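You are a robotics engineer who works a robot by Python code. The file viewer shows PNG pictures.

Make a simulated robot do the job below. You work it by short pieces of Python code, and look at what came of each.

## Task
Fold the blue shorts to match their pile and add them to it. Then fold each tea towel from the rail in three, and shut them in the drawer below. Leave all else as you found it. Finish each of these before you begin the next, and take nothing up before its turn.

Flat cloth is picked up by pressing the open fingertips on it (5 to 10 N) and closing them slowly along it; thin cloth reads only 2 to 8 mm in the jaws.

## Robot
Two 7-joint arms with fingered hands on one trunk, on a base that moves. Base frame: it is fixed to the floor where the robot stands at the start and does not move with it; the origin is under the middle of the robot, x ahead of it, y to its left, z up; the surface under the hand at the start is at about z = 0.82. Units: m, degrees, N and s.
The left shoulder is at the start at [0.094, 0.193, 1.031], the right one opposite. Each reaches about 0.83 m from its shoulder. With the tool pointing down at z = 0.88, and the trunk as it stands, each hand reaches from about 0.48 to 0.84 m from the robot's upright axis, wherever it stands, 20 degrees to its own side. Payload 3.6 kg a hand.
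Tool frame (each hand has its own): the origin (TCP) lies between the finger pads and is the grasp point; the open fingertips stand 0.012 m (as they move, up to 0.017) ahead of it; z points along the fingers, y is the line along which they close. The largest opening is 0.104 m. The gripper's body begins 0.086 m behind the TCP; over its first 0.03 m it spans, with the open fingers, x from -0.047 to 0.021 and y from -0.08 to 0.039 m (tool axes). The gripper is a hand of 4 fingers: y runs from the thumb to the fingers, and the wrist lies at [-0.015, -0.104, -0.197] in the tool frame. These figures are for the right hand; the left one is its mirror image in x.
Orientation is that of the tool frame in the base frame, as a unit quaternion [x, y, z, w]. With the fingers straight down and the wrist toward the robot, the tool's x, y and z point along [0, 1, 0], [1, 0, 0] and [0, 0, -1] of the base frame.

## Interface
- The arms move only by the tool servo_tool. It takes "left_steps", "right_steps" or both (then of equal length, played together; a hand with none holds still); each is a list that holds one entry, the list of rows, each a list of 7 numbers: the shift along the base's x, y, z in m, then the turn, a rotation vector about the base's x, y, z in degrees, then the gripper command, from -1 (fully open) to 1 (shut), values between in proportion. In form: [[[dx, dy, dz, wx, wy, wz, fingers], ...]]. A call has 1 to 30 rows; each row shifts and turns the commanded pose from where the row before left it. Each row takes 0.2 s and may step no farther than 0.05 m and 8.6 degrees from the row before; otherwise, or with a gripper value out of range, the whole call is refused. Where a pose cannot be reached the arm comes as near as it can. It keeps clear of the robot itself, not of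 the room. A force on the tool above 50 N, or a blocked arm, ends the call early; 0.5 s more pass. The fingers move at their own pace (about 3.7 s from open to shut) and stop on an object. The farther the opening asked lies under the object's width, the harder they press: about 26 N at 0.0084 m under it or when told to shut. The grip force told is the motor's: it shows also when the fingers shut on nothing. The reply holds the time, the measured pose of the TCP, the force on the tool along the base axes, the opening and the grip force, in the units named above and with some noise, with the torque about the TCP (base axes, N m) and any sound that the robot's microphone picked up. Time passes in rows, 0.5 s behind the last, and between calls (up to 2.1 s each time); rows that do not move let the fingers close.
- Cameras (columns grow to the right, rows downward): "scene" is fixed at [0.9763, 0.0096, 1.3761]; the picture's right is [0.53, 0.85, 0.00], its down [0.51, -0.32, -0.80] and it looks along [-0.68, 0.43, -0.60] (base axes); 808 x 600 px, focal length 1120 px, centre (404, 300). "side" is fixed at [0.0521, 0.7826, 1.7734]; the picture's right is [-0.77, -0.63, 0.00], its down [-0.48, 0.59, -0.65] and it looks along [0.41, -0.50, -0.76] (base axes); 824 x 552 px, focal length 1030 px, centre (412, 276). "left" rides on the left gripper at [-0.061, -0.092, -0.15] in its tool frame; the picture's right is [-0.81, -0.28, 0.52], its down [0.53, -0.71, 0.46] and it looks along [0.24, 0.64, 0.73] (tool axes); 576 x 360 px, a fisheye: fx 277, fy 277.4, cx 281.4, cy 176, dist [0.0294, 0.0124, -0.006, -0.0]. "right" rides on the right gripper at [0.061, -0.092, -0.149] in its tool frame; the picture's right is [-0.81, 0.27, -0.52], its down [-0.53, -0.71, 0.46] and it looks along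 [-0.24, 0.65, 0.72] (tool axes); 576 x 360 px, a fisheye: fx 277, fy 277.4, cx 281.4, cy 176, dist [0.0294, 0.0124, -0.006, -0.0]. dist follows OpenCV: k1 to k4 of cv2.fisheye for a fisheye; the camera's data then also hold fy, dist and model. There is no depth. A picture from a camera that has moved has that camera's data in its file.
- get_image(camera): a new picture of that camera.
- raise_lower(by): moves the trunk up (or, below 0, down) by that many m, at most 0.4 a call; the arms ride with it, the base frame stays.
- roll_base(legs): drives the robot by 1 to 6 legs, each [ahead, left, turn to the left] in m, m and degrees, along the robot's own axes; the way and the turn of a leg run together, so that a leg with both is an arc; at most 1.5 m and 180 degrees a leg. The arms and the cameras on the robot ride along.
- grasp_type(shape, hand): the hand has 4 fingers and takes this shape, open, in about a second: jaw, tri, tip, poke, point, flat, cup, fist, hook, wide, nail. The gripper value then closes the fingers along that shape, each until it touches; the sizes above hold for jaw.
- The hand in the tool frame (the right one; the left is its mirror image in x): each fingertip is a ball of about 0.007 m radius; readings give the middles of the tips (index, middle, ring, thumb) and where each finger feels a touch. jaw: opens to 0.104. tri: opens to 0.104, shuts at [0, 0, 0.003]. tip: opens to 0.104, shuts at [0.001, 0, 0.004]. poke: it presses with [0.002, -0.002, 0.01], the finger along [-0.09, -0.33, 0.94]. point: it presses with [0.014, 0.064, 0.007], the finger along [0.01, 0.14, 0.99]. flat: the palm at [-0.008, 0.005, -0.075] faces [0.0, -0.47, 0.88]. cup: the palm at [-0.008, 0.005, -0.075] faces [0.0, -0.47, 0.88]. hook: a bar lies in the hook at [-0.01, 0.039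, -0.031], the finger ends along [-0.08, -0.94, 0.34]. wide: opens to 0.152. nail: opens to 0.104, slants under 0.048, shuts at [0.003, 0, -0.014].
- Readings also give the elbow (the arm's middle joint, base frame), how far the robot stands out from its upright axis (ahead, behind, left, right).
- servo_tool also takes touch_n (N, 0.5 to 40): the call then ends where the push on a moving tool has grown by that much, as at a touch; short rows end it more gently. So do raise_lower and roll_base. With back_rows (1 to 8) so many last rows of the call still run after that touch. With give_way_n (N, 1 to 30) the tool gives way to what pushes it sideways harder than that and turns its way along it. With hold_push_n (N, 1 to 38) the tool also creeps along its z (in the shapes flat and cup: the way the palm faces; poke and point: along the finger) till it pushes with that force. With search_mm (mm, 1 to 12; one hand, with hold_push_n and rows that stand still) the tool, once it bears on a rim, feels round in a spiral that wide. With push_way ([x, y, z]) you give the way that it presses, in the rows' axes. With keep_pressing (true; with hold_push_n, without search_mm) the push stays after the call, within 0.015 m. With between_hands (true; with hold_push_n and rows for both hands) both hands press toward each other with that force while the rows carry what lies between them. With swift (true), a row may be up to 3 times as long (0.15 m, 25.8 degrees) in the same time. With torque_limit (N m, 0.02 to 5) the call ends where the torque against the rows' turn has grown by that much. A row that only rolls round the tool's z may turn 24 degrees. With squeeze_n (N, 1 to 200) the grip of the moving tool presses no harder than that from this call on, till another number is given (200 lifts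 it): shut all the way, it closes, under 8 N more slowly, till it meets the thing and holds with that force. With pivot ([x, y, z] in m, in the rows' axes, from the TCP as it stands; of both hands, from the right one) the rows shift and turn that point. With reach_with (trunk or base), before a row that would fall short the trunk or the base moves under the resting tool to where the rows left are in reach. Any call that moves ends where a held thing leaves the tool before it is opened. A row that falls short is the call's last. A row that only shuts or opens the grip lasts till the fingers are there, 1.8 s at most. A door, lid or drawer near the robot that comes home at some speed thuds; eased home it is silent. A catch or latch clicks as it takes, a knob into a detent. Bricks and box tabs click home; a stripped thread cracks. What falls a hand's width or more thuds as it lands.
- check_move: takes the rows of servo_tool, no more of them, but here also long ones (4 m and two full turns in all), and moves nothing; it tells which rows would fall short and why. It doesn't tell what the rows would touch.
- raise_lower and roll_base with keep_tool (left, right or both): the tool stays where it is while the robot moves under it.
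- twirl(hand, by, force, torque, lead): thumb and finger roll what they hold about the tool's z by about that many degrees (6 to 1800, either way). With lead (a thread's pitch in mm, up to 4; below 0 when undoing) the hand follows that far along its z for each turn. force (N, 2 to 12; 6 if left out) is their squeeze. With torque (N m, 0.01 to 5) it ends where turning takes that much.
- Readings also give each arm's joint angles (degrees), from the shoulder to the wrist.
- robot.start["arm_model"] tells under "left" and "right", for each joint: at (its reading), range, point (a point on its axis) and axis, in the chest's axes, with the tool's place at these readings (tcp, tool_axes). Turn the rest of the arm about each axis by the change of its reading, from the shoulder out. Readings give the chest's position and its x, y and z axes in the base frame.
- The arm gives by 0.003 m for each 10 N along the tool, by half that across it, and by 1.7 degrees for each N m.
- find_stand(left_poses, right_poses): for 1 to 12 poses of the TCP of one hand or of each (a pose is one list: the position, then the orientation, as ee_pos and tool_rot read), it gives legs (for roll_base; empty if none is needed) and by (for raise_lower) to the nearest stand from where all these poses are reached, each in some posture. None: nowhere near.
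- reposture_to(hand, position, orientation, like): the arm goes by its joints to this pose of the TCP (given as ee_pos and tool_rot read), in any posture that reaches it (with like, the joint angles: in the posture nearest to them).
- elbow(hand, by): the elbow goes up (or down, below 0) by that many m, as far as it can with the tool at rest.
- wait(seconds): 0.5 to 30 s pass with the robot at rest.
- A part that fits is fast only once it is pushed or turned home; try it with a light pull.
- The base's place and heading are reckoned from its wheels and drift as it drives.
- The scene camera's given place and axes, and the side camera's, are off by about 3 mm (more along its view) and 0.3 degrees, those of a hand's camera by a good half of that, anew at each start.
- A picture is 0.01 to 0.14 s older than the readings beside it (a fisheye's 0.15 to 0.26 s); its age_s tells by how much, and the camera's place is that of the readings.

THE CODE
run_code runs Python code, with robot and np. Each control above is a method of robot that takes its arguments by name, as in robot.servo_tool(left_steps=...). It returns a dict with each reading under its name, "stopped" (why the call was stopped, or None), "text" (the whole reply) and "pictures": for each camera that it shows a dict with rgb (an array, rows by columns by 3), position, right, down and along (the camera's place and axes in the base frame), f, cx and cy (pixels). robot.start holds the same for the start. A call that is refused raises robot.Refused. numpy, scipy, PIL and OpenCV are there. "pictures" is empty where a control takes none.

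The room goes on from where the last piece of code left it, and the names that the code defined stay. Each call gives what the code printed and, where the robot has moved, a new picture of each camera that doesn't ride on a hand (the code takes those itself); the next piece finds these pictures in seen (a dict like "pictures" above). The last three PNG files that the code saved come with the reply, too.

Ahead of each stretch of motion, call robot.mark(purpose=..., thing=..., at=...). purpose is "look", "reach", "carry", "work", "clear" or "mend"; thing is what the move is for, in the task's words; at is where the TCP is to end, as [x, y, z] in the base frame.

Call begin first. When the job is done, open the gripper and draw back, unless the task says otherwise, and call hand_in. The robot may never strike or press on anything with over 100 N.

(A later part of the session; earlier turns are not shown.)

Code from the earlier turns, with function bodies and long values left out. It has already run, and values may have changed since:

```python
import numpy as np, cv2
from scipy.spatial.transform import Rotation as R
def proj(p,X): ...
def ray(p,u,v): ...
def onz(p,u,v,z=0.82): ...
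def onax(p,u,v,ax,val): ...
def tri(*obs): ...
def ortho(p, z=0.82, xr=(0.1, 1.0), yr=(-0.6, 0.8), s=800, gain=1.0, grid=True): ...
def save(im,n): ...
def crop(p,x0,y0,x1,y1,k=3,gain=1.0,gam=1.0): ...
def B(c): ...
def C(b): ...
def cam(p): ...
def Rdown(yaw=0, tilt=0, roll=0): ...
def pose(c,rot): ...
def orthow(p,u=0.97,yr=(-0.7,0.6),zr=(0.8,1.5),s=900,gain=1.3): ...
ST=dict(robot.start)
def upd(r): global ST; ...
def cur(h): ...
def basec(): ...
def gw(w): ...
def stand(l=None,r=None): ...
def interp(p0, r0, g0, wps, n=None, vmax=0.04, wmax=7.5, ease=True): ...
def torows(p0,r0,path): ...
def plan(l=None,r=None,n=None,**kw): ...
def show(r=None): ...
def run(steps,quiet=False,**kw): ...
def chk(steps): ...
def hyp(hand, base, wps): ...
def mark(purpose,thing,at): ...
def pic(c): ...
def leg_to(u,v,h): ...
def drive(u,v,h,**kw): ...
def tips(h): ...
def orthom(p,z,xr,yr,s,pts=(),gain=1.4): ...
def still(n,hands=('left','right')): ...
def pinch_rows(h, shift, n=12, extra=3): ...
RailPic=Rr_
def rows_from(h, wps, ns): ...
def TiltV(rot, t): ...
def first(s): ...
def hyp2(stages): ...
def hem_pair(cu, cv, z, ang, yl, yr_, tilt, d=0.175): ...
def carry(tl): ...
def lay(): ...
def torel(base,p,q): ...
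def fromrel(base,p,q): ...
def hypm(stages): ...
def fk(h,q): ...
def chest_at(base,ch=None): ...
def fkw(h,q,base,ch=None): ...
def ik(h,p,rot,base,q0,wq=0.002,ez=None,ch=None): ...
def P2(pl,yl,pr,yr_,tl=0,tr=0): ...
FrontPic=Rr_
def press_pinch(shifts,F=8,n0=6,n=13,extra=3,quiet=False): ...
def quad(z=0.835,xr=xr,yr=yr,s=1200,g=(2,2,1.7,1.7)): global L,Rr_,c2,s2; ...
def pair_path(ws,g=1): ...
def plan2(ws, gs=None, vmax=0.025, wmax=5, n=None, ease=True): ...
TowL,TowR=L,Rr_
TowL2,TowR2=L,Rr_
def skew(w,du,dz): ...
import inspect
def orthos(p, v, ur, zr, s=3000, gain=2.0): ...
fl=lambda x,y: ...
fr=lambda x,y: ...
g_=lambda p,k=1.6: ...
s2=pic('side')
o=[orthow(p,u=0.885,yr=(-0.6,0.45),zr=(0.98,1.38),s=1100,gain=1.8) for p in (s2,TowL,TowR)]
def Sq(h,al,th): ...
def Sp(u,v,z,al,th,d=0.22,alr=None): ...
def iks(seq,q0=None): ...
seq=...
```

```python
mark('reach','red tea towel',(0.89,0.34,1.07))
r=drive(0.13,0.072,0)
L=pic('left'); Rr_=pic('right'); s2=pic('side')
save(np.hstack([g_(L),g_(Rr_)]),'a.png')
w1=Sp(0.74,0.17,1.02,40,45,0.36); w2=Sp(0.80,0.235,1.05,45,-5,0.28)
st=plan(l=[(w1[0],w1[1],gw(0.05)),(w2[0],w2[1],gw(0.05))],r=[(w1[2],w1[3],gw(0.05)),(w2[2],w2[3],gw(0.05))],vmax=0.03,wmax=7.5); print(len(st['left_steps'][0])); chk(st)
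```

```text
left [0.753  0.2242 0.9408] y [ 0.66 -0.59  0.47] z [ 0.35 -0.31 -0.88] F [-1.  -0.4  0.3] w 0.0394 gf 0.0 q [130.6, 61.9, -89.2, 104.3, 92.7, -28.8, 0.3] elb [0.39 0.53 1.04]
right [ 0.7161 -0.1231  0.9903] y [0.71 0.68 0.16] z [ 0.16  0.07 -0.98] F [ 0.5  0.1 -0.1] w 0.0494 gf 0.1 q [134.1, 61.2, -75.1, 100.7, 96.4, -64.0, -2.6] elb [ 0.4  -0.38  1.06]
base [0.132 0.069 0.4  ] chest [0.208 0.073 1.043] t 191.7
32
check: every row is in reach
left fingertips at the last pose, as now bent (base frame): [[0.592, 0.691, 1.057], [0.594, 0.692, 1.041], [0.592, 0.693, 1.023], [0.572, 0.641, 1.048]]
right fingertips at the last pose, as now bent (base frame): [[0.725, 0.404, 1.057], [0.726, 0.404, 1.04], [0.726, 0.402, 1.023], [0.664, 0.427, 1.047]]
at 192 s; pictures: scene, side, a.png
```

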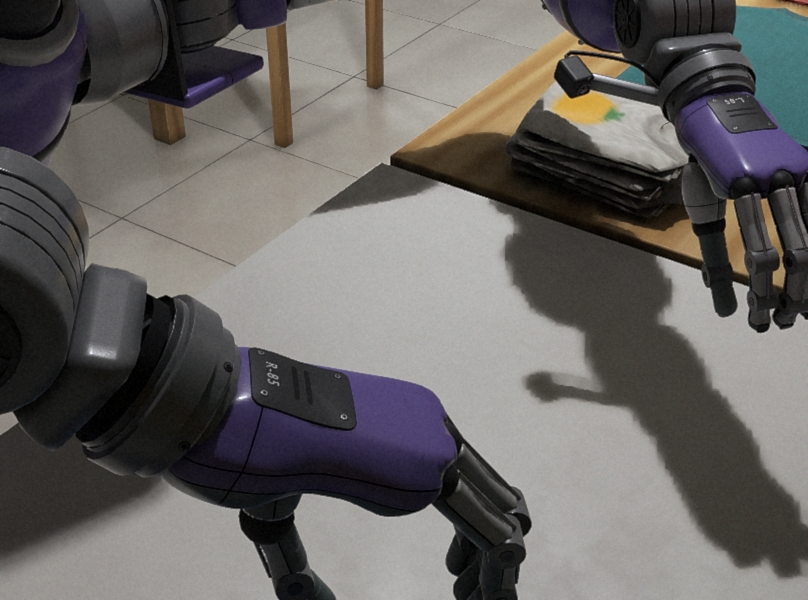

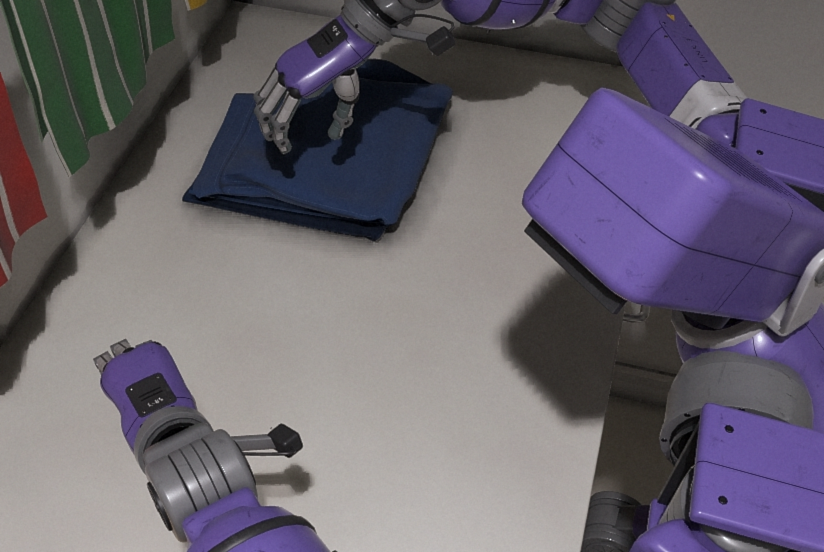

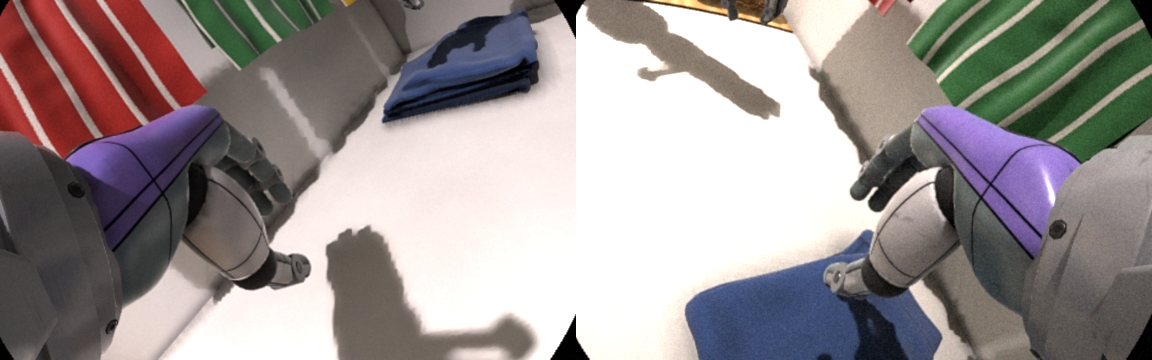

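```python
w2=Sp(0.80,0.235,1.06,45,0,0.28)
st=plan(l=[(w2[0],w2[1],gw(0.05))],r=[(w2[2],w2[3],gw(0.05))],vmax=0.03,wmax=7.5); n=len(st['left_steps'][0]); print(n); t=chk(st)
for h,p_,q_ in (('left',w2[0],w2[1]),('right',w2[2],w2[3])):
    pa=interp(*cur(h),0,[(p_,q_,0)],n=6)
    print(h,[(p+q.apply([0,-0.104,-0.197])).round(2).tolist() for p,q,_ in pa])
if t.startswith('every'):
    k=int(n*0.6)
    r=run({h:[v[0][:k]] for h,v in st.items()})
    if ST['left_elbow'][2]>0.99 and not r['stopped']: r=run({h:[v[0][k:]] for h,v in st.items()})
L=pic('left'); Rr_=pic('right'); s2=pic('side')
save(np.vstack([crop(L,0,0,576,360,2,1.6),crop(Rr_,0,0,576,360,2,1.6)]),'a.png')
```

```text
22
check: every row is in reach
left fingertips at the last pose, as now bent (base frame): [[0.593, 0.692, 1.066], [0.593, 0.692, 1.049], [0.59, 0.693, 1.032], [0.572, 0.641, 1.06]]
right fingertips at the last pose, as now bent (base frame): [[0.725, 0.404, 1.065], [0.725, 0.404, 1.048], [0.724, 0.401, 1.031], [0.664, 0.426, 1.059]]
left [[0.61, 0.37, 1.06], [0.61, 0.41, 1.05], [0.6, 0.43, 1.05], [0.59, 0.44, 1.05], [0.59, 0.44, 1.05], [0.59, 0.44, 1.06]]
right [[0.61, -0.2, 1.16], [0.61, -0.18, 1.14], [0.6, -0.15, 1.11], [0.59, -0.09, 1.08], [0.59, -0.01, 1.06], [0.59, 0.03, 1.06]]
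   left joints allow a turn about the tool's z of [0.0, -170.0]
   right joints allow a turn about the tool's z of [130.0, -360.0]
left [0.7822 0.3138 1.0118] y [0.84 0.3  0.45] z [ 0.49 -0.77 -0.4 ] F [-0.1 -0.9  0. ] w 0.0446 gf 0.1 q [115.6, 73.4, -77.1, 103.4, 61.6, -6.7, 78.8] elb [0.34 0.56 1.02]
right [0.7674 0.0065 1.0309] y [ 0.9  -0.22  0.38] z [ 0.4   0.76 -0.51] F [1.5 0.5 0.6] w 0.0494 gf 0.2 q [115.0, 54.1, -66.6, 114.6, 38.6, -40.2, 101.4] elb [ 0.43 -0.35  1.  ]
base [0.132 0.069 0.4  ] chest [0.209 0.072 1.044] t 194.9
   left joints allow a turn about the tool's z of [160.0, -150.0]
   right joints allow a turn about the tool's z of [120.0, -230.0]
left [0.8016 0.3747 1.0599] y [ 0.71  0.71 -0.  ] z [ 0.71 -0.71  0.  ] F [-0.1 -0.5  0.6] w 0.0494 gf 0.1 q [81.4, 66.6, -31.0, 106.7, 30.5, -28.4, 134.1] elb [0.34 0.55 0.95]
right [0.8008 0.0935 1.0588] y [ 0.71 -0.71 -0.  ] z [ 0.71  0.71 -0.  ] F [1.9 1.  0.7] w 0.0494 gf 0.0 q [98.0, 21.5, -53.6, 110.7, -7.0, -71.4, 147.0] elb [ 0.5  -0.21  0.91]
base [0.132 0.069 0.4  ] chest [0.209 0.072 1.043] t 197.2
at 197 s; pictures: scene, side, a.png
```

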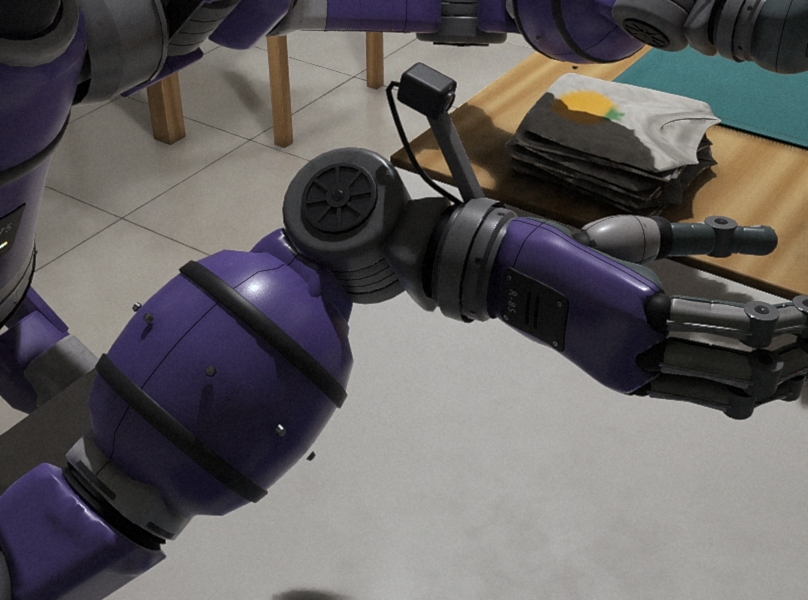

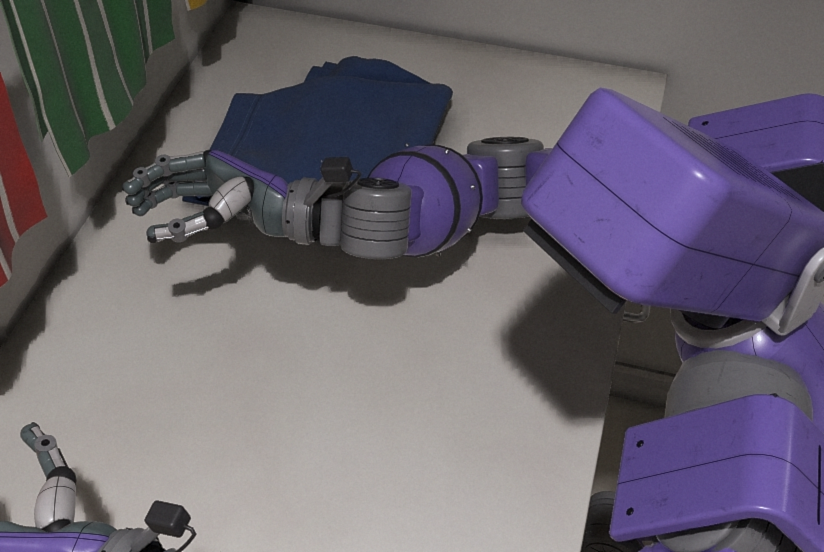

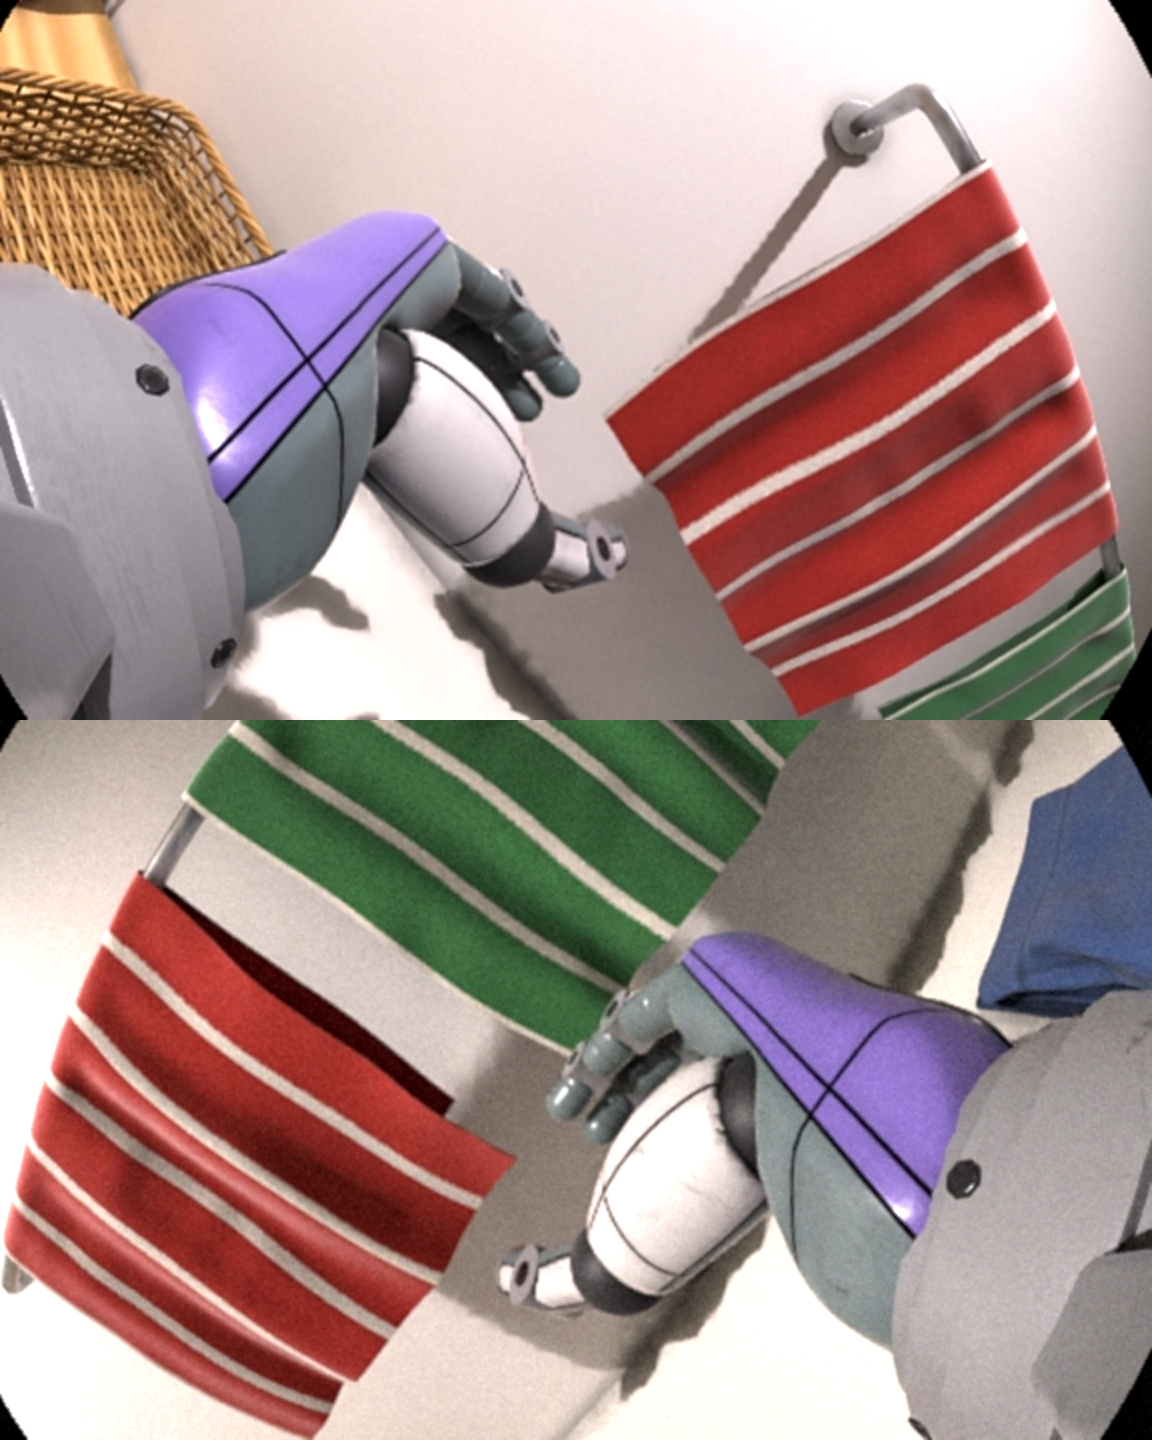

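```python
fl=lambda x,y:(L,x/2-0.25,y/2-0.25); fr=lambda x,y:(Rr_,x/2-0.25,(y-720)/2-0.25)
print('left corner',tri(fl(606,418),fr(316,1438)))
print('stripe1',tri(fl(648,480),fr(322,1410)))
print('stripe2',tri(fl(686,537),fr(352,1381)))
print('stripe3',tri(fl(719,597),fr(390,1335)))
print('stripe4',tri(fl(747,649),fr(438,1280)))
print('stripe5',tri(fl(774,672),fr(480,1202)))
print('right corner',tri(fl(799,715),fr(515,1160)),tri(fr(515,1160),(s2,47,217)))
print('top left',tri(fl(988,160),fr(6,1250)),'top right',tri(fl(1118,535),fr(140,872)))
print('green top left',tri(fl(1125,568),fr(184,797)))
print('back corner',[onax(Rr_,223.3,197.3,0,u_).round(3) for u_ in (0.91,0.92,0.93)])
print(L['position'],Rr_['position'])
qs={h:ST[h+'_joint angles'] for h in('left','right')}
w=Sp(0.9,0.235,1.07,45,-5)
for ez in (None,0.98,1.02): print(ez,ik('left',w[0],w[1],basec(),qs['left'],ez=ez),ik('right',w[2],w[3],basec(),qs['right'],ez=ez))
```

```text
left corner (array([0.8984, 0.3604, 1.052 ]), [[-0.7, 0.5], [-0.6, -0.4]])
stripe1 (array([0.8894, 0.3238, 1.0577]), [[2.0, -1.3], [1.6, 1.1]])
stripe2 (array([0.8867, 0.2865, 1.0555]), [[-0.1, 0.1], [-0.1, -0.1]])
stripe3 (array([0.8876, 0.2432, 1.0518]), [[0.0, -0.0], [0.0, -0.0]])
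stripe4 (array([0.8904, 0.1981, 1.0467]), [[-0.3, 0.2], [-0.3, -0.3]])
stripe5 (array([0.9097, 0.1536, 1.047 ]), [[-0.4, 0.3], [-0.5, -0.4]])
right corner (array([0.896 , 0.1196, 1.0479]), [[-0.5, 0.4], [-0.7, -0.5]]) (array([0.8923, 0.117 , 1.0502]), [[-0.8, -2.5], [0.6, 2.5]])
top left (array([0.8971, 0.3634, 1.2935]), [[-0.2, 0.1], [-0.1, -0.0]]) top right (array([0.8978, 0.102 , 1.2937]), [[0.3, -0.1], [0.4, 0.2]])
green top left (array([0.9055, 0.0581, 1.2995]), [[-0.0, 0.0], [0.0, -0.0]])
back corner [array([0.91 , 0.121, 1.087]), array([0.92 , 0.124, 1.086]), array([0.93 , 0.126, 1.085])]
[0.63032545 0.41631595 1.1212    ] [0.6287172  0.05350328 1.1205    ]
None (array([ 96.,  48., -40.,  83.,  27., -22., 125.]), 0.0, array([0.43, 0.48, 0.94]), array([0.69, 0.41, 1.04])) (array([105.,  10., -55.,  81., -15., -51., 152.]), 0.0, array([ 0.52, -0.15,  0.93]), array([0.69, 0.06, 1.04]))
0.98 (array([108.,  54., -60.,  83.,  11., -18., 153.]), 0.0, array([0.42, 0.5 , 0.98]), array([0.69, 0.41, 1.04])) (array([115.,  16., -72.,  81., -10., -54., 167.]), 0.0, array([ 0.53, -0.18,  0.98]), array([0.69, 0.06, 1.04]))
1.02 (array([116.,  56., -74.,  83.,  -1., -18., 172.]), 0.0, array([0.42, 0.51, 1.01]), array([0.69, 0.41, 1.04])) (array([119.,  16., -78.,  81.,  -9., -55., 172.]), 0.0001, array([ 0.53, -0.18,  1.  ]), array([0.69, 0.06, 1.04]))
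at 197 s; pictures: none, as the robot has not moved
```

```python
gl=np.array([0.893,0.340,1.072]); gr=np.array([0.896,0.140,1.066]); gO=gw(0.045)
ql=Sq('left',45,12); qr=Sq('right',45,12)
mark('reach','red tea towel',gl)
st=plan(l=[(gl+[-0.045,0.03,0.003],ql,gO),(gl,ql,gO)],r=[(gr+[-0.048,-0.028,0.003],qr,gO),(gr,qr,gO)],vmax=0.014); print(len(st['left_steps'][0])); t=chk(st)
if t.startswith('every'): r=run(st)
L=pic('left'); Rr_=pic('right'); s2=pic('side')
save(np.hstack([crop(L,200,110,420,330,3,1.6),crop(Rr_,150,110,370,330,3,1.6)]),'a.png'); print(tips('left').round(3),tips('right').round(3))
```

```text
11
check: every row is in reach
left fingertips at the last pose, as now bent (base frame): [[0.693, 0.702, 1.073], [0.69, 0.701, 1.056], [0.683, 0.701, 1.04], [0.669, 0.642, 1.076]]
right fingertips at the last pose, as now bent (base frame): [[0.794, 0.485, 1.067], [0.791, 0.484, 1.05], [0.786, 0.48, 1.034], [0.733, 0.507, 1.071]]
   left joints allow a turn about the tool's z of [100.0, -80.0]
   right joints allow a turn about the tool's z of [110.0, -70.0]
left [0.8926 0.3395 1.0723] y [ 0.69  0.71 -0.14] z [ 0.69 -0.71 -0.15] F [ 0.3 -0.1  0.4] w 0.0451 gf 0.0 q [106.6, 49.3, -45.1, 84.4, 47.6, -42.5, 113.9] elb [0.43 0.49 0.98]
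right [0.8958 0.1404 1.0667] y [ 0.69 -0.7  -0.15] z [ 0.69  0.71 -0.14] F [1.9 0.9 0.8] w 0.0463 gf 0.0 q [110.4, 7.5, -52.5, 78.9, 6.4, -64.5, 140.8] elb [ 0.53 -0.13  0.96]
base [0.132 0.069 0.4  ] chest [0.209 0.073 1.044] t 199.9
[[0.916 0.358 1.073]
 [0.914 0.358 1.057]
 [0.908 0.362 1.041]
 [0.874 0.316 1.076]] [[0.921 0.122 1.068]
 [0.917 0.121 1.051]
 [0.912 0.119 1.036]
 [0.877 0.164 1.071]]
at 200 s; pictures: scene, side, a.png
```

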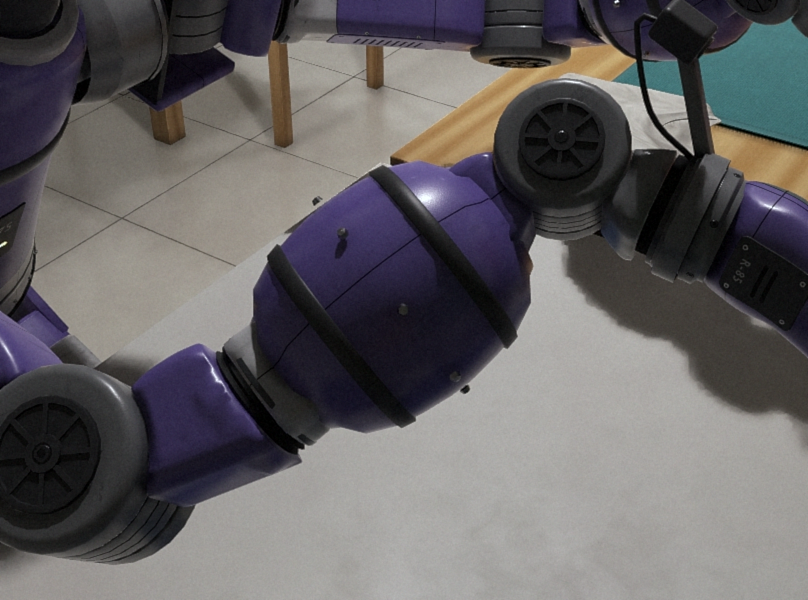

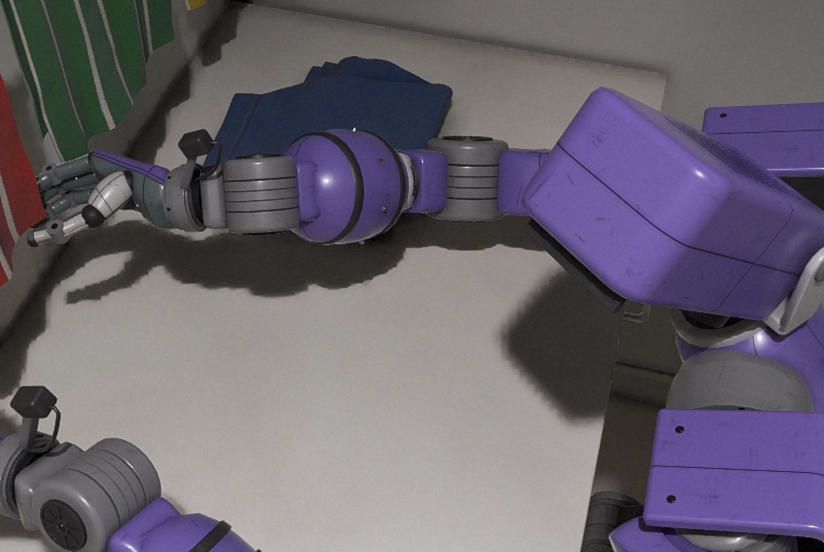

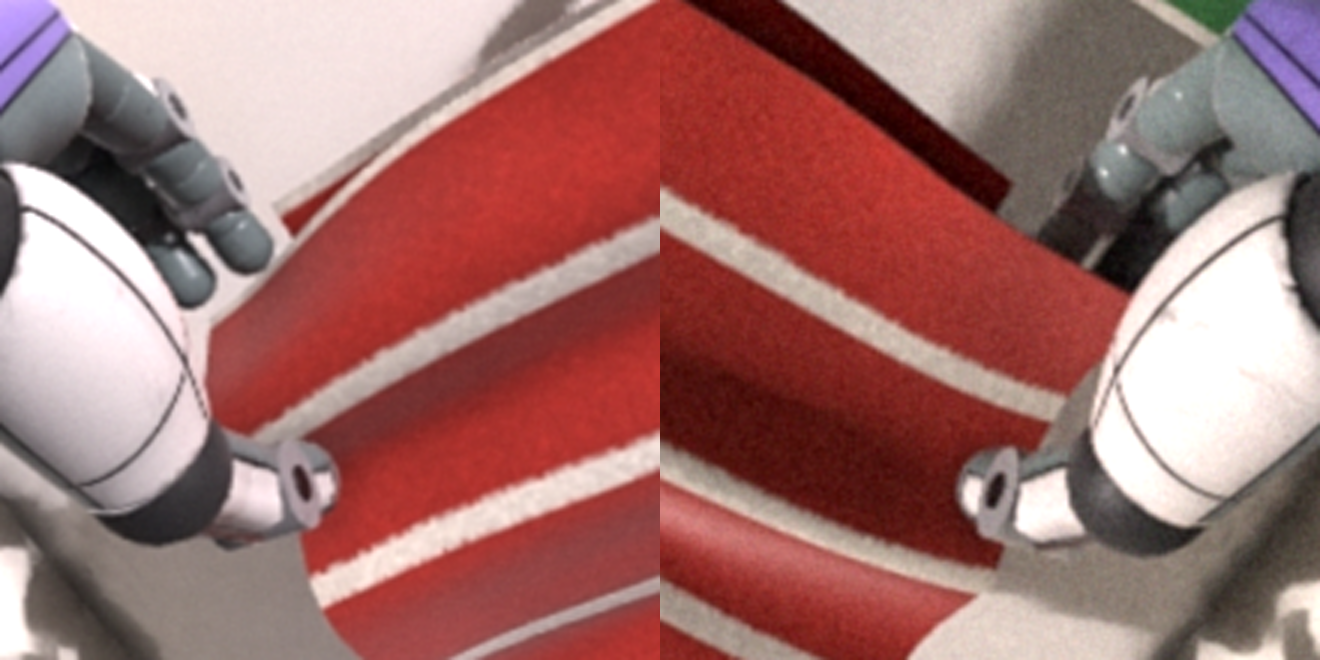

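```python
print((proj(L,np.array([0.8984,0.3604,1.054]))-[200,110])*3,(proj(Rr_,np.array([0.896,0.1196,1.048]))-[150,110])*3)
save(np.vstack([crop(L,0,0,576,360,2,1.6),crop(Rr_,0,0,576,360,2,1.6)]),'a.png')
for z_ in (1.05,1.055,1.06): print(onz(L,200+212/3,110+325/3,z_))
print(ST['left_finger touches'] if 'left_finger touches' in ST else [k for k in ST if k.startswith('left')])
```

```text
[158.62531799 306.15224283] [492.95495284 309.77839004]
[0.91889448 0.34626823 1.05      ]
[0.91119525 0.34773473 1.055     ]
[0.90349603 0.34920124 1.06      ]
['left_ee_pos', 'left_tool_rot', 'left_force', 'left_wrist_torque', 'left_gripper_width', 'left_grip_force', 'left_shape', 'left_fingertips', 'left_joint angles', 'left_elbow', "left joints allow a turn about the tool's z of", 'left_mean force', 'left_touch']
at 200 s; pictures: a.png
```

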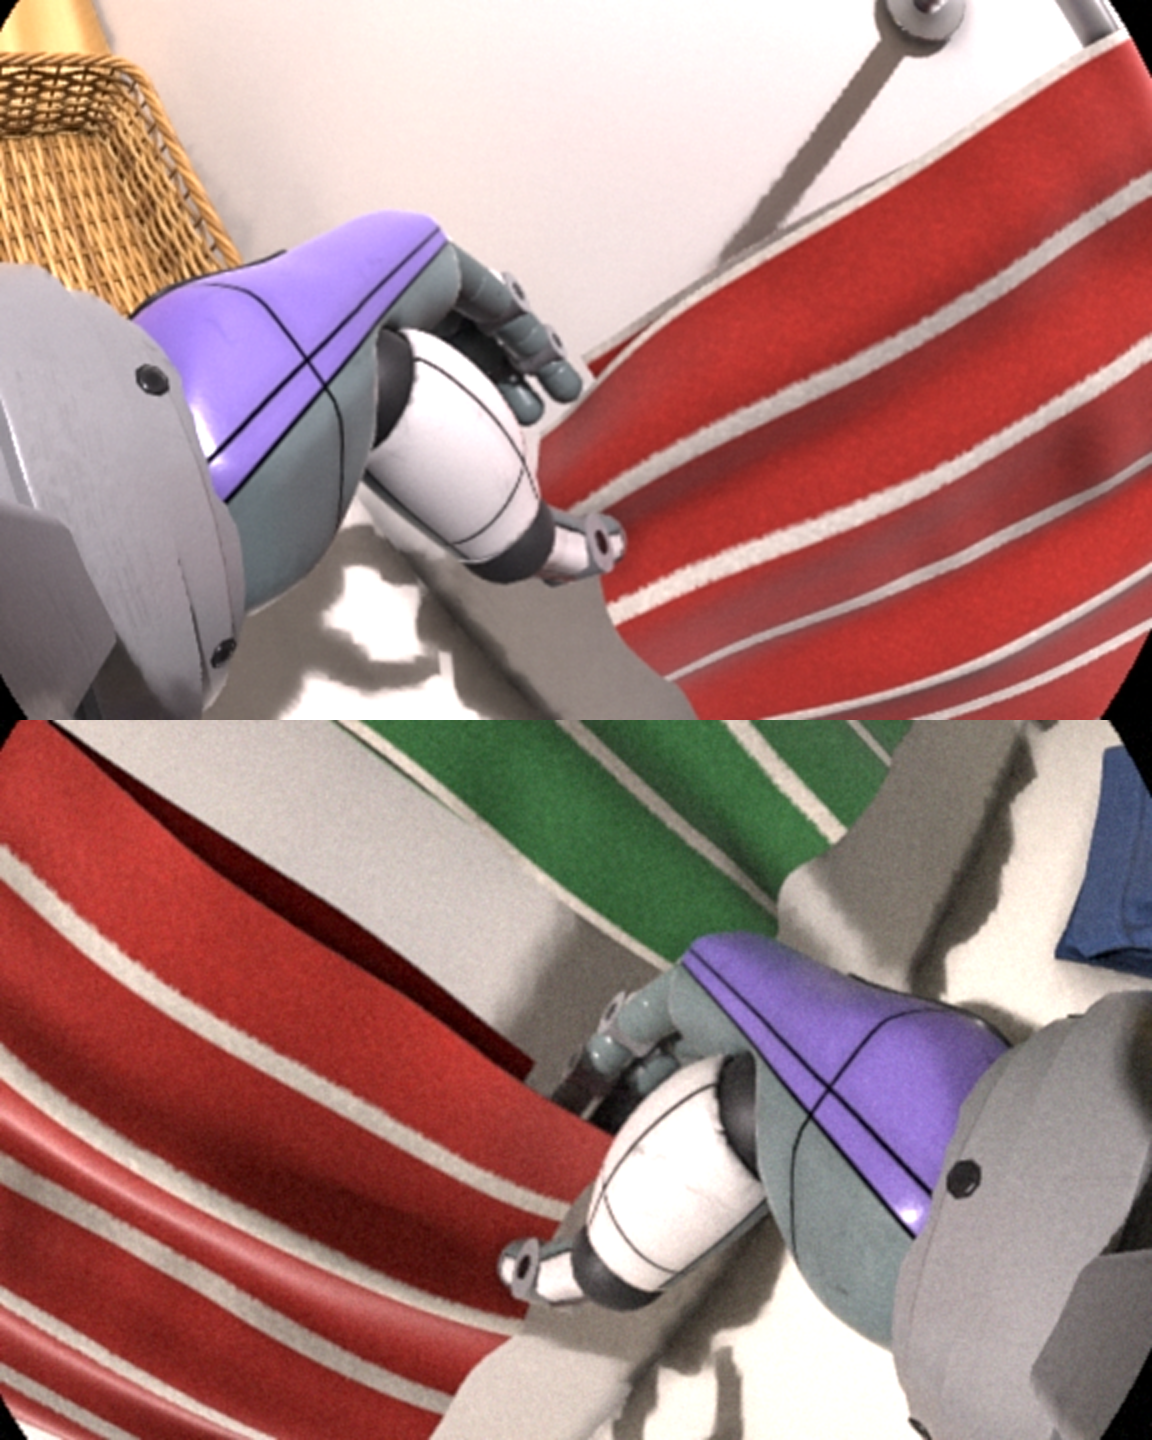

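```python
mark('mend','red tea towel',gl)
r=run({'left_steps':rows_from('left',[(gl+[0.0,0.012,0],ql,gw(0.075)),(gl+[0.004,0.008,0],ql,gw(0.075))],[4,2])})
L=pic('left')
save(crop(L,200,110,420,330,4,1.6),'a.png'); print(tips('left').round(3)); print((proj(L,np.array([0.8984,0.3604,1.054]))-[200,110])*4)
```

```text
left joints allow a turn about the tool's z of [100.0, -80.0]
left [0.897  0.3482 1.0717] y [ 0.69  0.71 -0.15] z [ 0.69 -0.71 -0.14] F [ 0.2 -0.4  0.4] w 0.0742 gf 0.1 q [106.8, 49.1, -44.8, 82.2, 49.7, -41.6, 111.8] elb [0.43 0.49 0.98]
right [0.8958 0.1404 1.0667] y [ 0.69 -0.71 -0.14] z [ 0.69  0.71 -0.14] F [2.  0.9 0.7] w 0.0463 gf 0.0 q [110.4, 7.5, -52.5, 78.9, 6.4, -64.5, 140.8] elb [ 0.53 -0.13  0.96]
base [0.132 0.069 0.4  ] chest [0.209 0.073 1.044] t 201.8
[[0.931 0.376 1.07 ]
 [0.928 0.377 1.054]
 [0.922 0.379 1.039]
 [0.867 0.314 1.078]]
[230.48303608 455.24831123]
at 202 s; pictures: scene, side, a.png
```

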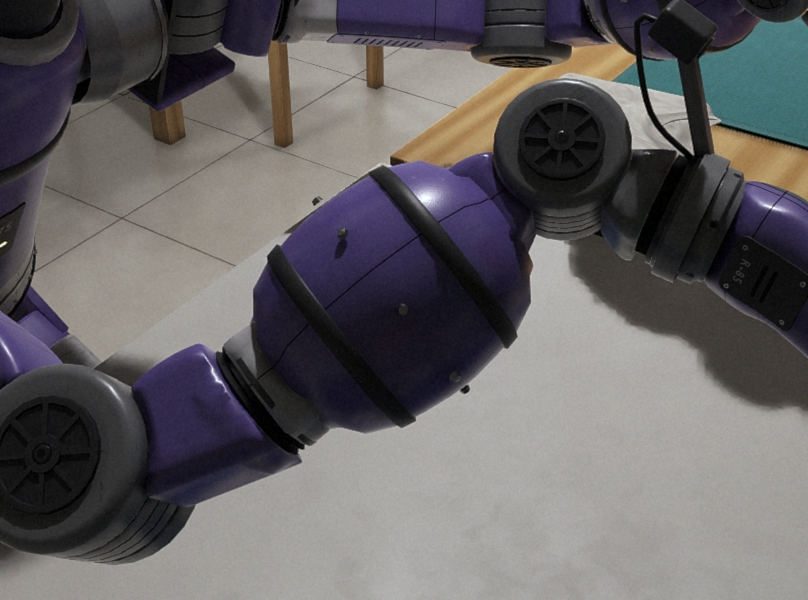

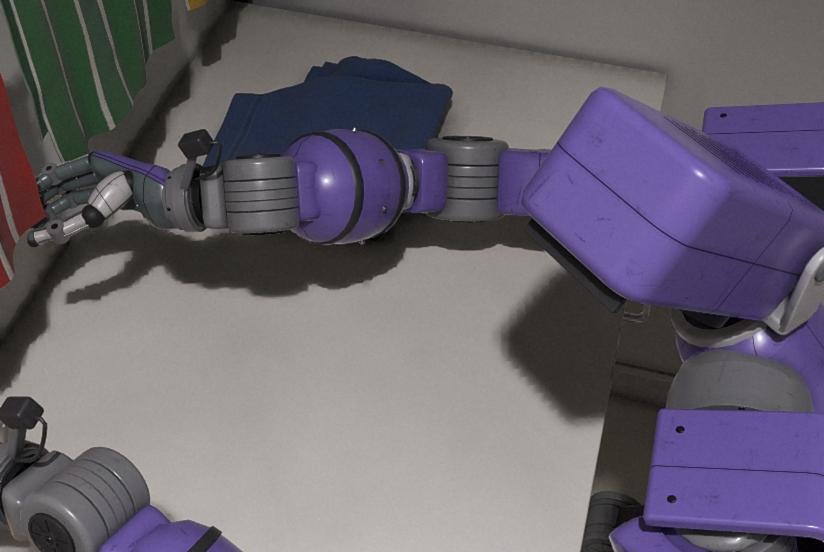

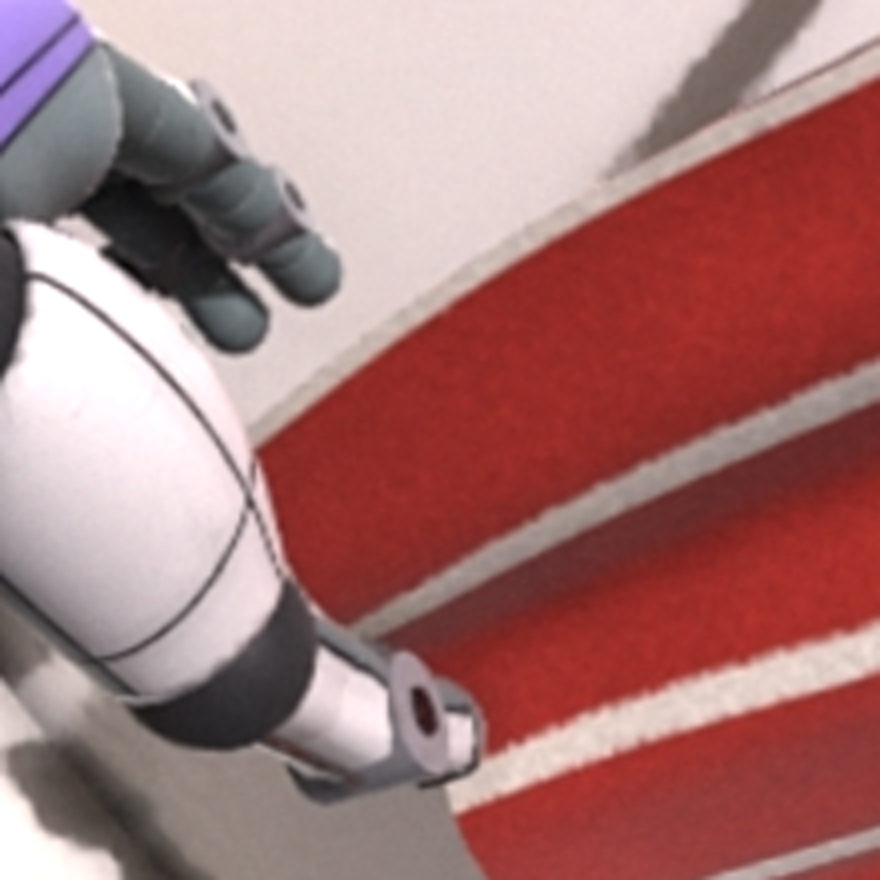

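```python
mark('reach','red tea towel',(0.899,0.339,1.071))
gl2=np.array([0.899,0.339,1.071])
st={'left_steps':rows_from('left',[(gl2+[0.003,0.001,0],ql,gw(0.06)),(gl2,ql,1),(gl2,ql,1)],[3,11,3]),
    'right_steps':rows_from('right',[(gr,qr,gw(0.045)),(gr,qr,1),(gr,qr,1)],[3,11,3])}
r=run(st)
mark('carry','red tea towel',(0.84,0.345,1.11))
st=plan2([Sp(0.84,0.238,1.11,52,10,0.21)],vmax=0.02); r=run(st)
L=pic('left'); Rr_=pic('right'); s2=pic('side')
save(np.vstack([crop(L,0,0,576,360,2,1.6),crop(Rr_,0,0,576,360,2,1.6)]),'a.png')
```

```text
left_mean force [0.24, -0.41, 0.71]
   right_mean force [1.23, 1.63, 0.53]
   left joints allow a turn about the tool's z of [100.0, -80.0]
   right joints allow a turn about the tool's z of [110.0, -80.0]
left [0.8989 0.3389 1.0712] y [ 0.69  0.71 -0.14] z [ 0.69 -0.71 -0.14] F [-0.  -0.5  0.7] w 0.0043 gf 25.8 q [106.5, 48.1, -44.7, 82.7, 47.5, -41.8, 113.1] elb [0.44 0.49 0.98]
right [0.8959 0.1399 1.0662] y [ 0.69 -0.71 -0.15] z [ 0.69  0.71 -0.15] F [1.8 1.2 0.8] w 0.0002 gf 26.1 q [110.6, 7.5, -52.5, 78.8, 6.9, -64.8, 140.3] elb [ 0.53 -0.13  0.96]
base [0.132 0.069 0.4  ] chest [0.209 0.072 1.044] t 208.8
   left joints allow a turn about the tool's z of [120.0, -100.0]
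   right joints allow a turn about the tool's z of [120.0, -360.0]
left [0.8399 0.3427 1.1095] y [ 0.77  0.62 -0.14] z [ 0.61 -0.79 -0.11] F [ 0.1 -0.   0.3] w 0.0041 gf 26.4 q [106.5, 57.9, -42.4, 92.6, 61.9, -41.9, 107.9] elb [0.4  0.52 0.99]
right [0.8403 0.1326 1.11  ] y [ 0.77 -0.62 -0.14] z [ 0.61  0.79 -0.11] F [2.1 1.2 0.9] w 0.0 gf 26.5 q [110.6, 14.0, -49.5, 94.2, 14.4, -69.1, 137.6] elb [ 0.53 -0.17  0.97]
base [0.132 0.069 0.4  ] chest [0.209 0.072 1.043] t 210.7
at 211 s; pictures: scene, side, a.png
```

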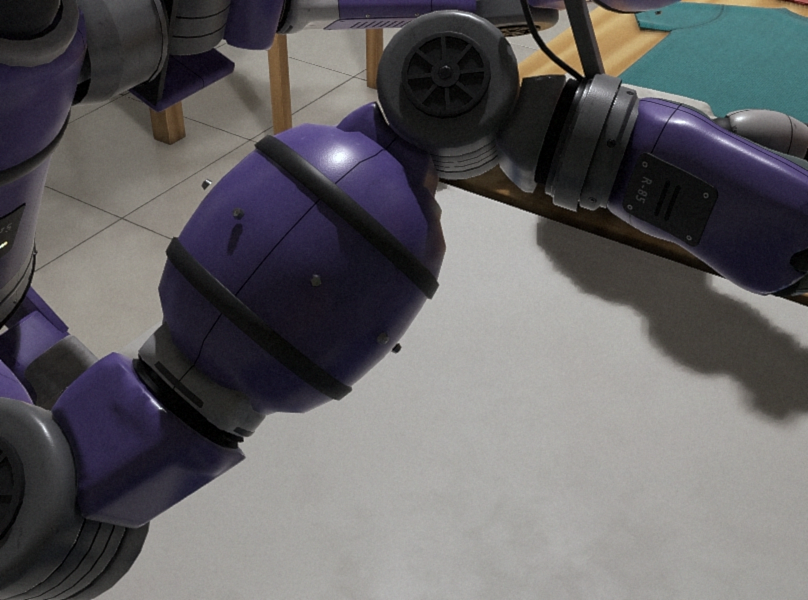

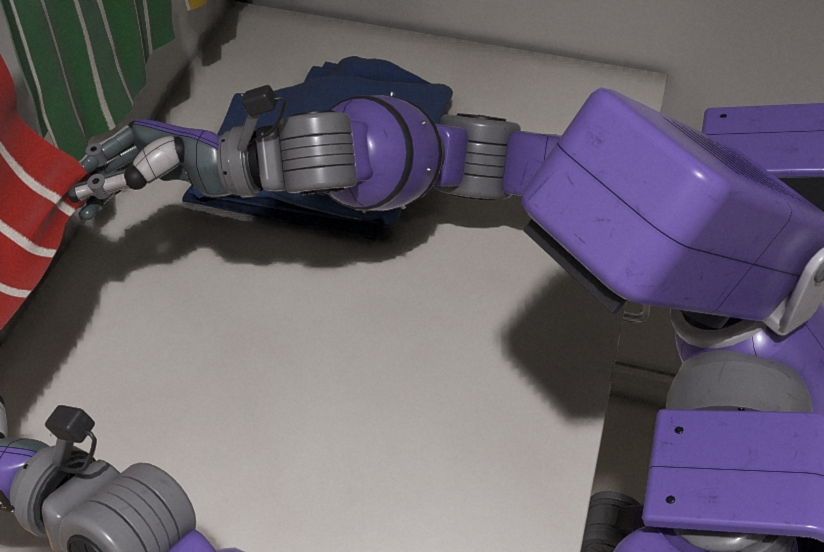

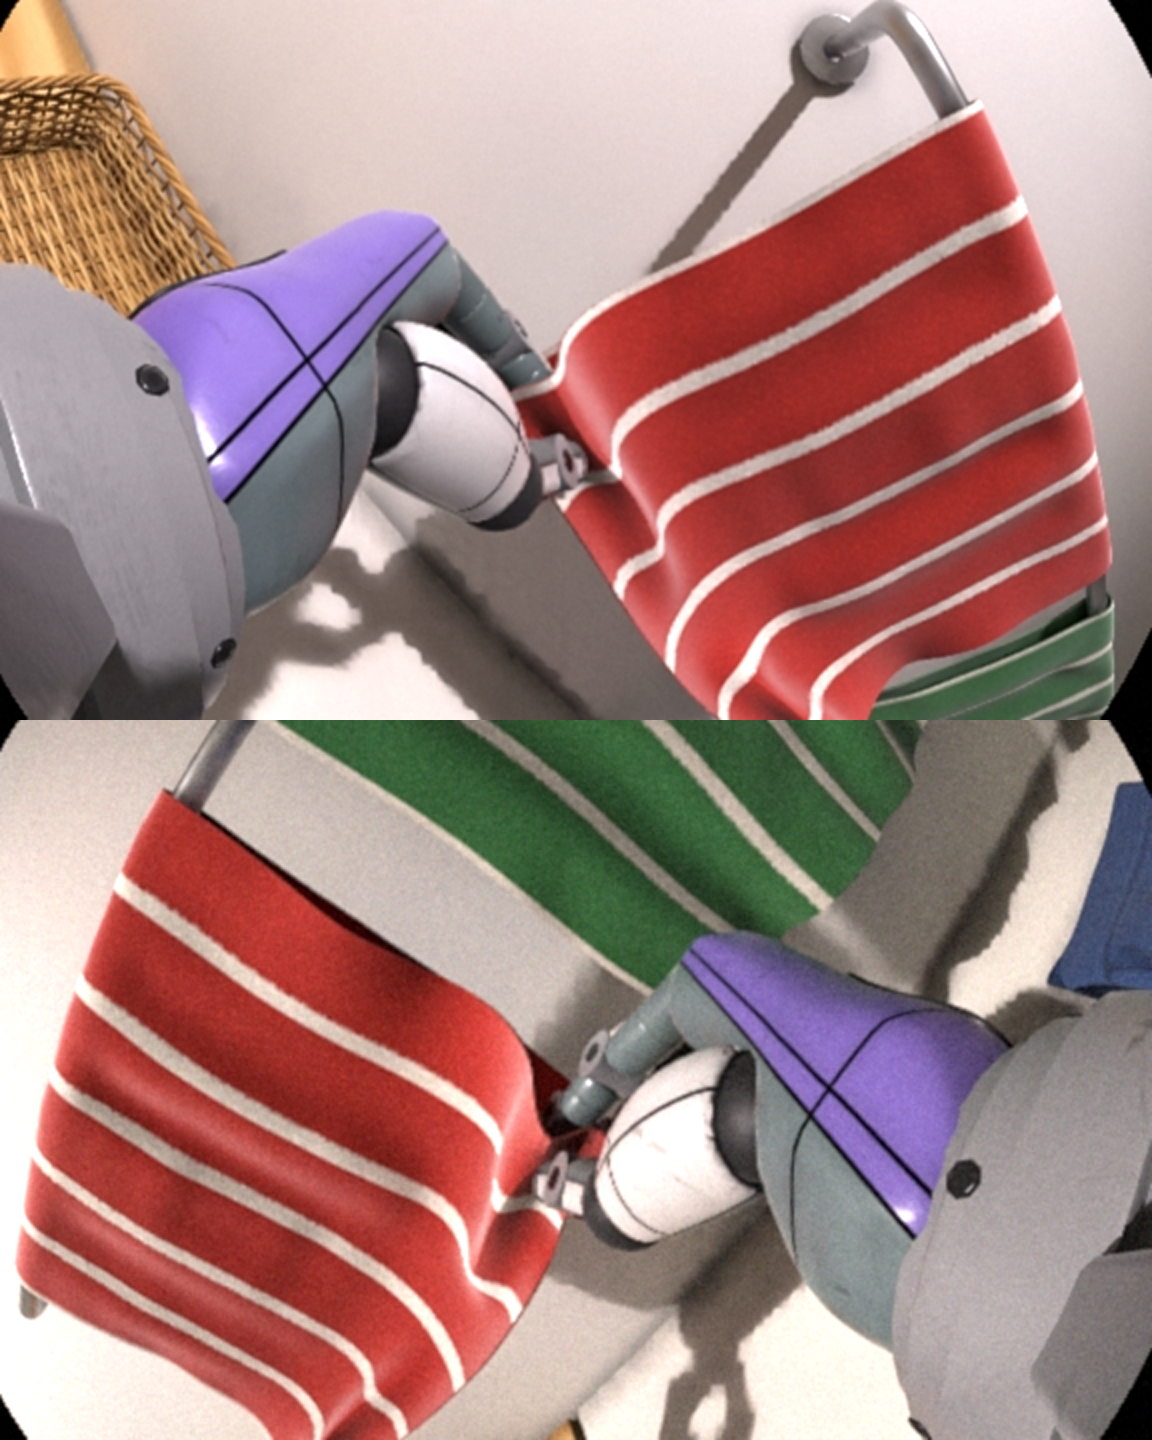

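```python
D=0.212
up=[Sp(0.78,0.23,1.24,55,10,D),Sp(0.72,0.21,1.37,58,10,D)]
lay=[Sp(0.45,0.14,1.35,62,12,D),Sp(0.37,0.10,1.31,65,15,D),Sp(0.56,0.10,1.13,60,25,D),Sp(0.74,0.10,0.97,55,30,D),Sp(0.65,0.10,0.95,50,55,D),Sp(0.55,0.10,0.85,42,80,D)]
print(hyp2([(tuple(basec()),up),((-0.05,0.09,0),lay)]))
```

```text
every row is in reach
at 211 s; pictures: scene, side
```

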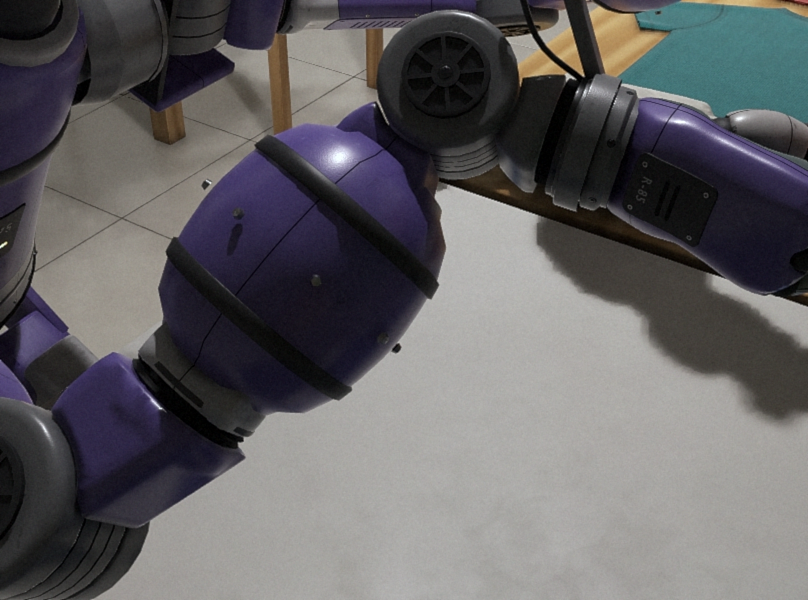

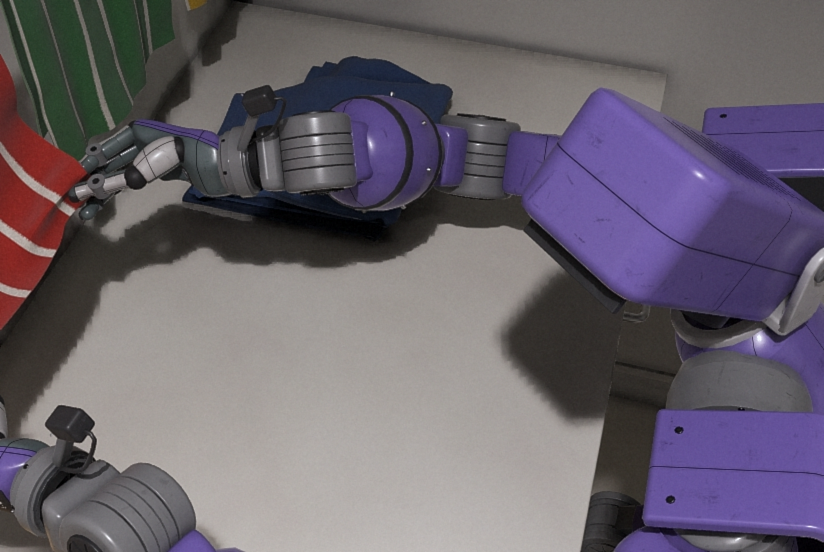

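```python
mark('carry','red tea towel',(0.54,0.33,1.37))
st=plan2(up,vmax=0.03); r=run(st)
if not r['stopped']:
    r=drive(-0.05,0.09,0)
L=pic('left'); Rr_=pic('right'); s2=pic('side')
save(np.hstack([g_(L),g_(Rr_)]),'a.png')
```

```text
left joints allow a turn about the tool's z of [130.0, -60.0]
   right joints allow a turn about the tool's z of [80.0, -180.0]
left [0.7203 0.317  1.3701] y [ 0.84  0.53 -0.14] z [ 0.52 -0.85 -0.09] F [ 0.1 -0.3  0.3] w 0.0041 gf 26.5 q [145.0, 47.6, -38.3, 79.9, 75.6, -77.1, 102.3] elb [0.43 0.49 1.12]
right [0.7199 0.1043 1.3697] y [ 0.83 -0.53 -0.15] z [ 0.52  0.85 -0.09] F [2.1 1.3 1.1] w 0.0 gf 25.9 q [144.3, 12.6, -38.0, 85.5, 43.1, -88.3, 127.8] elb [ 0.51 -0.17  1.15]
base [0.132 0.069 0.4  ] chest [0.209 0.072 1.043] t 214.4
left [0.5357 0.3322 1.3702] y [ 0.84  0.52 -0.14] z [ 0.52 -0.85 -0.09] F [-0.  -0.3  0. ] w 0.0038 gf 26.1 q [145.0, 47.6, -38.3, 80.0, 75.6, -77.2, 102.4] elb [0.24 0.5  1.12]
right [0.5348 0.1194 1.3694] y [ 0.83 -0.53 -0.15] z [ 0.53  0.84 -0.09] F [1.8 1.5 0.8] w 0.0 gf 25.9 q [144.1, 12.8, -38.0, 85.7, 43.0, -88.1, 127.7] elb [ 0.33 -0.15  1.15]
base [-0.056  0.09   0.   ] chest [0.023 0.092 1.043] t 216.4
at 218 s; pictures: scene, side, a.png
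```

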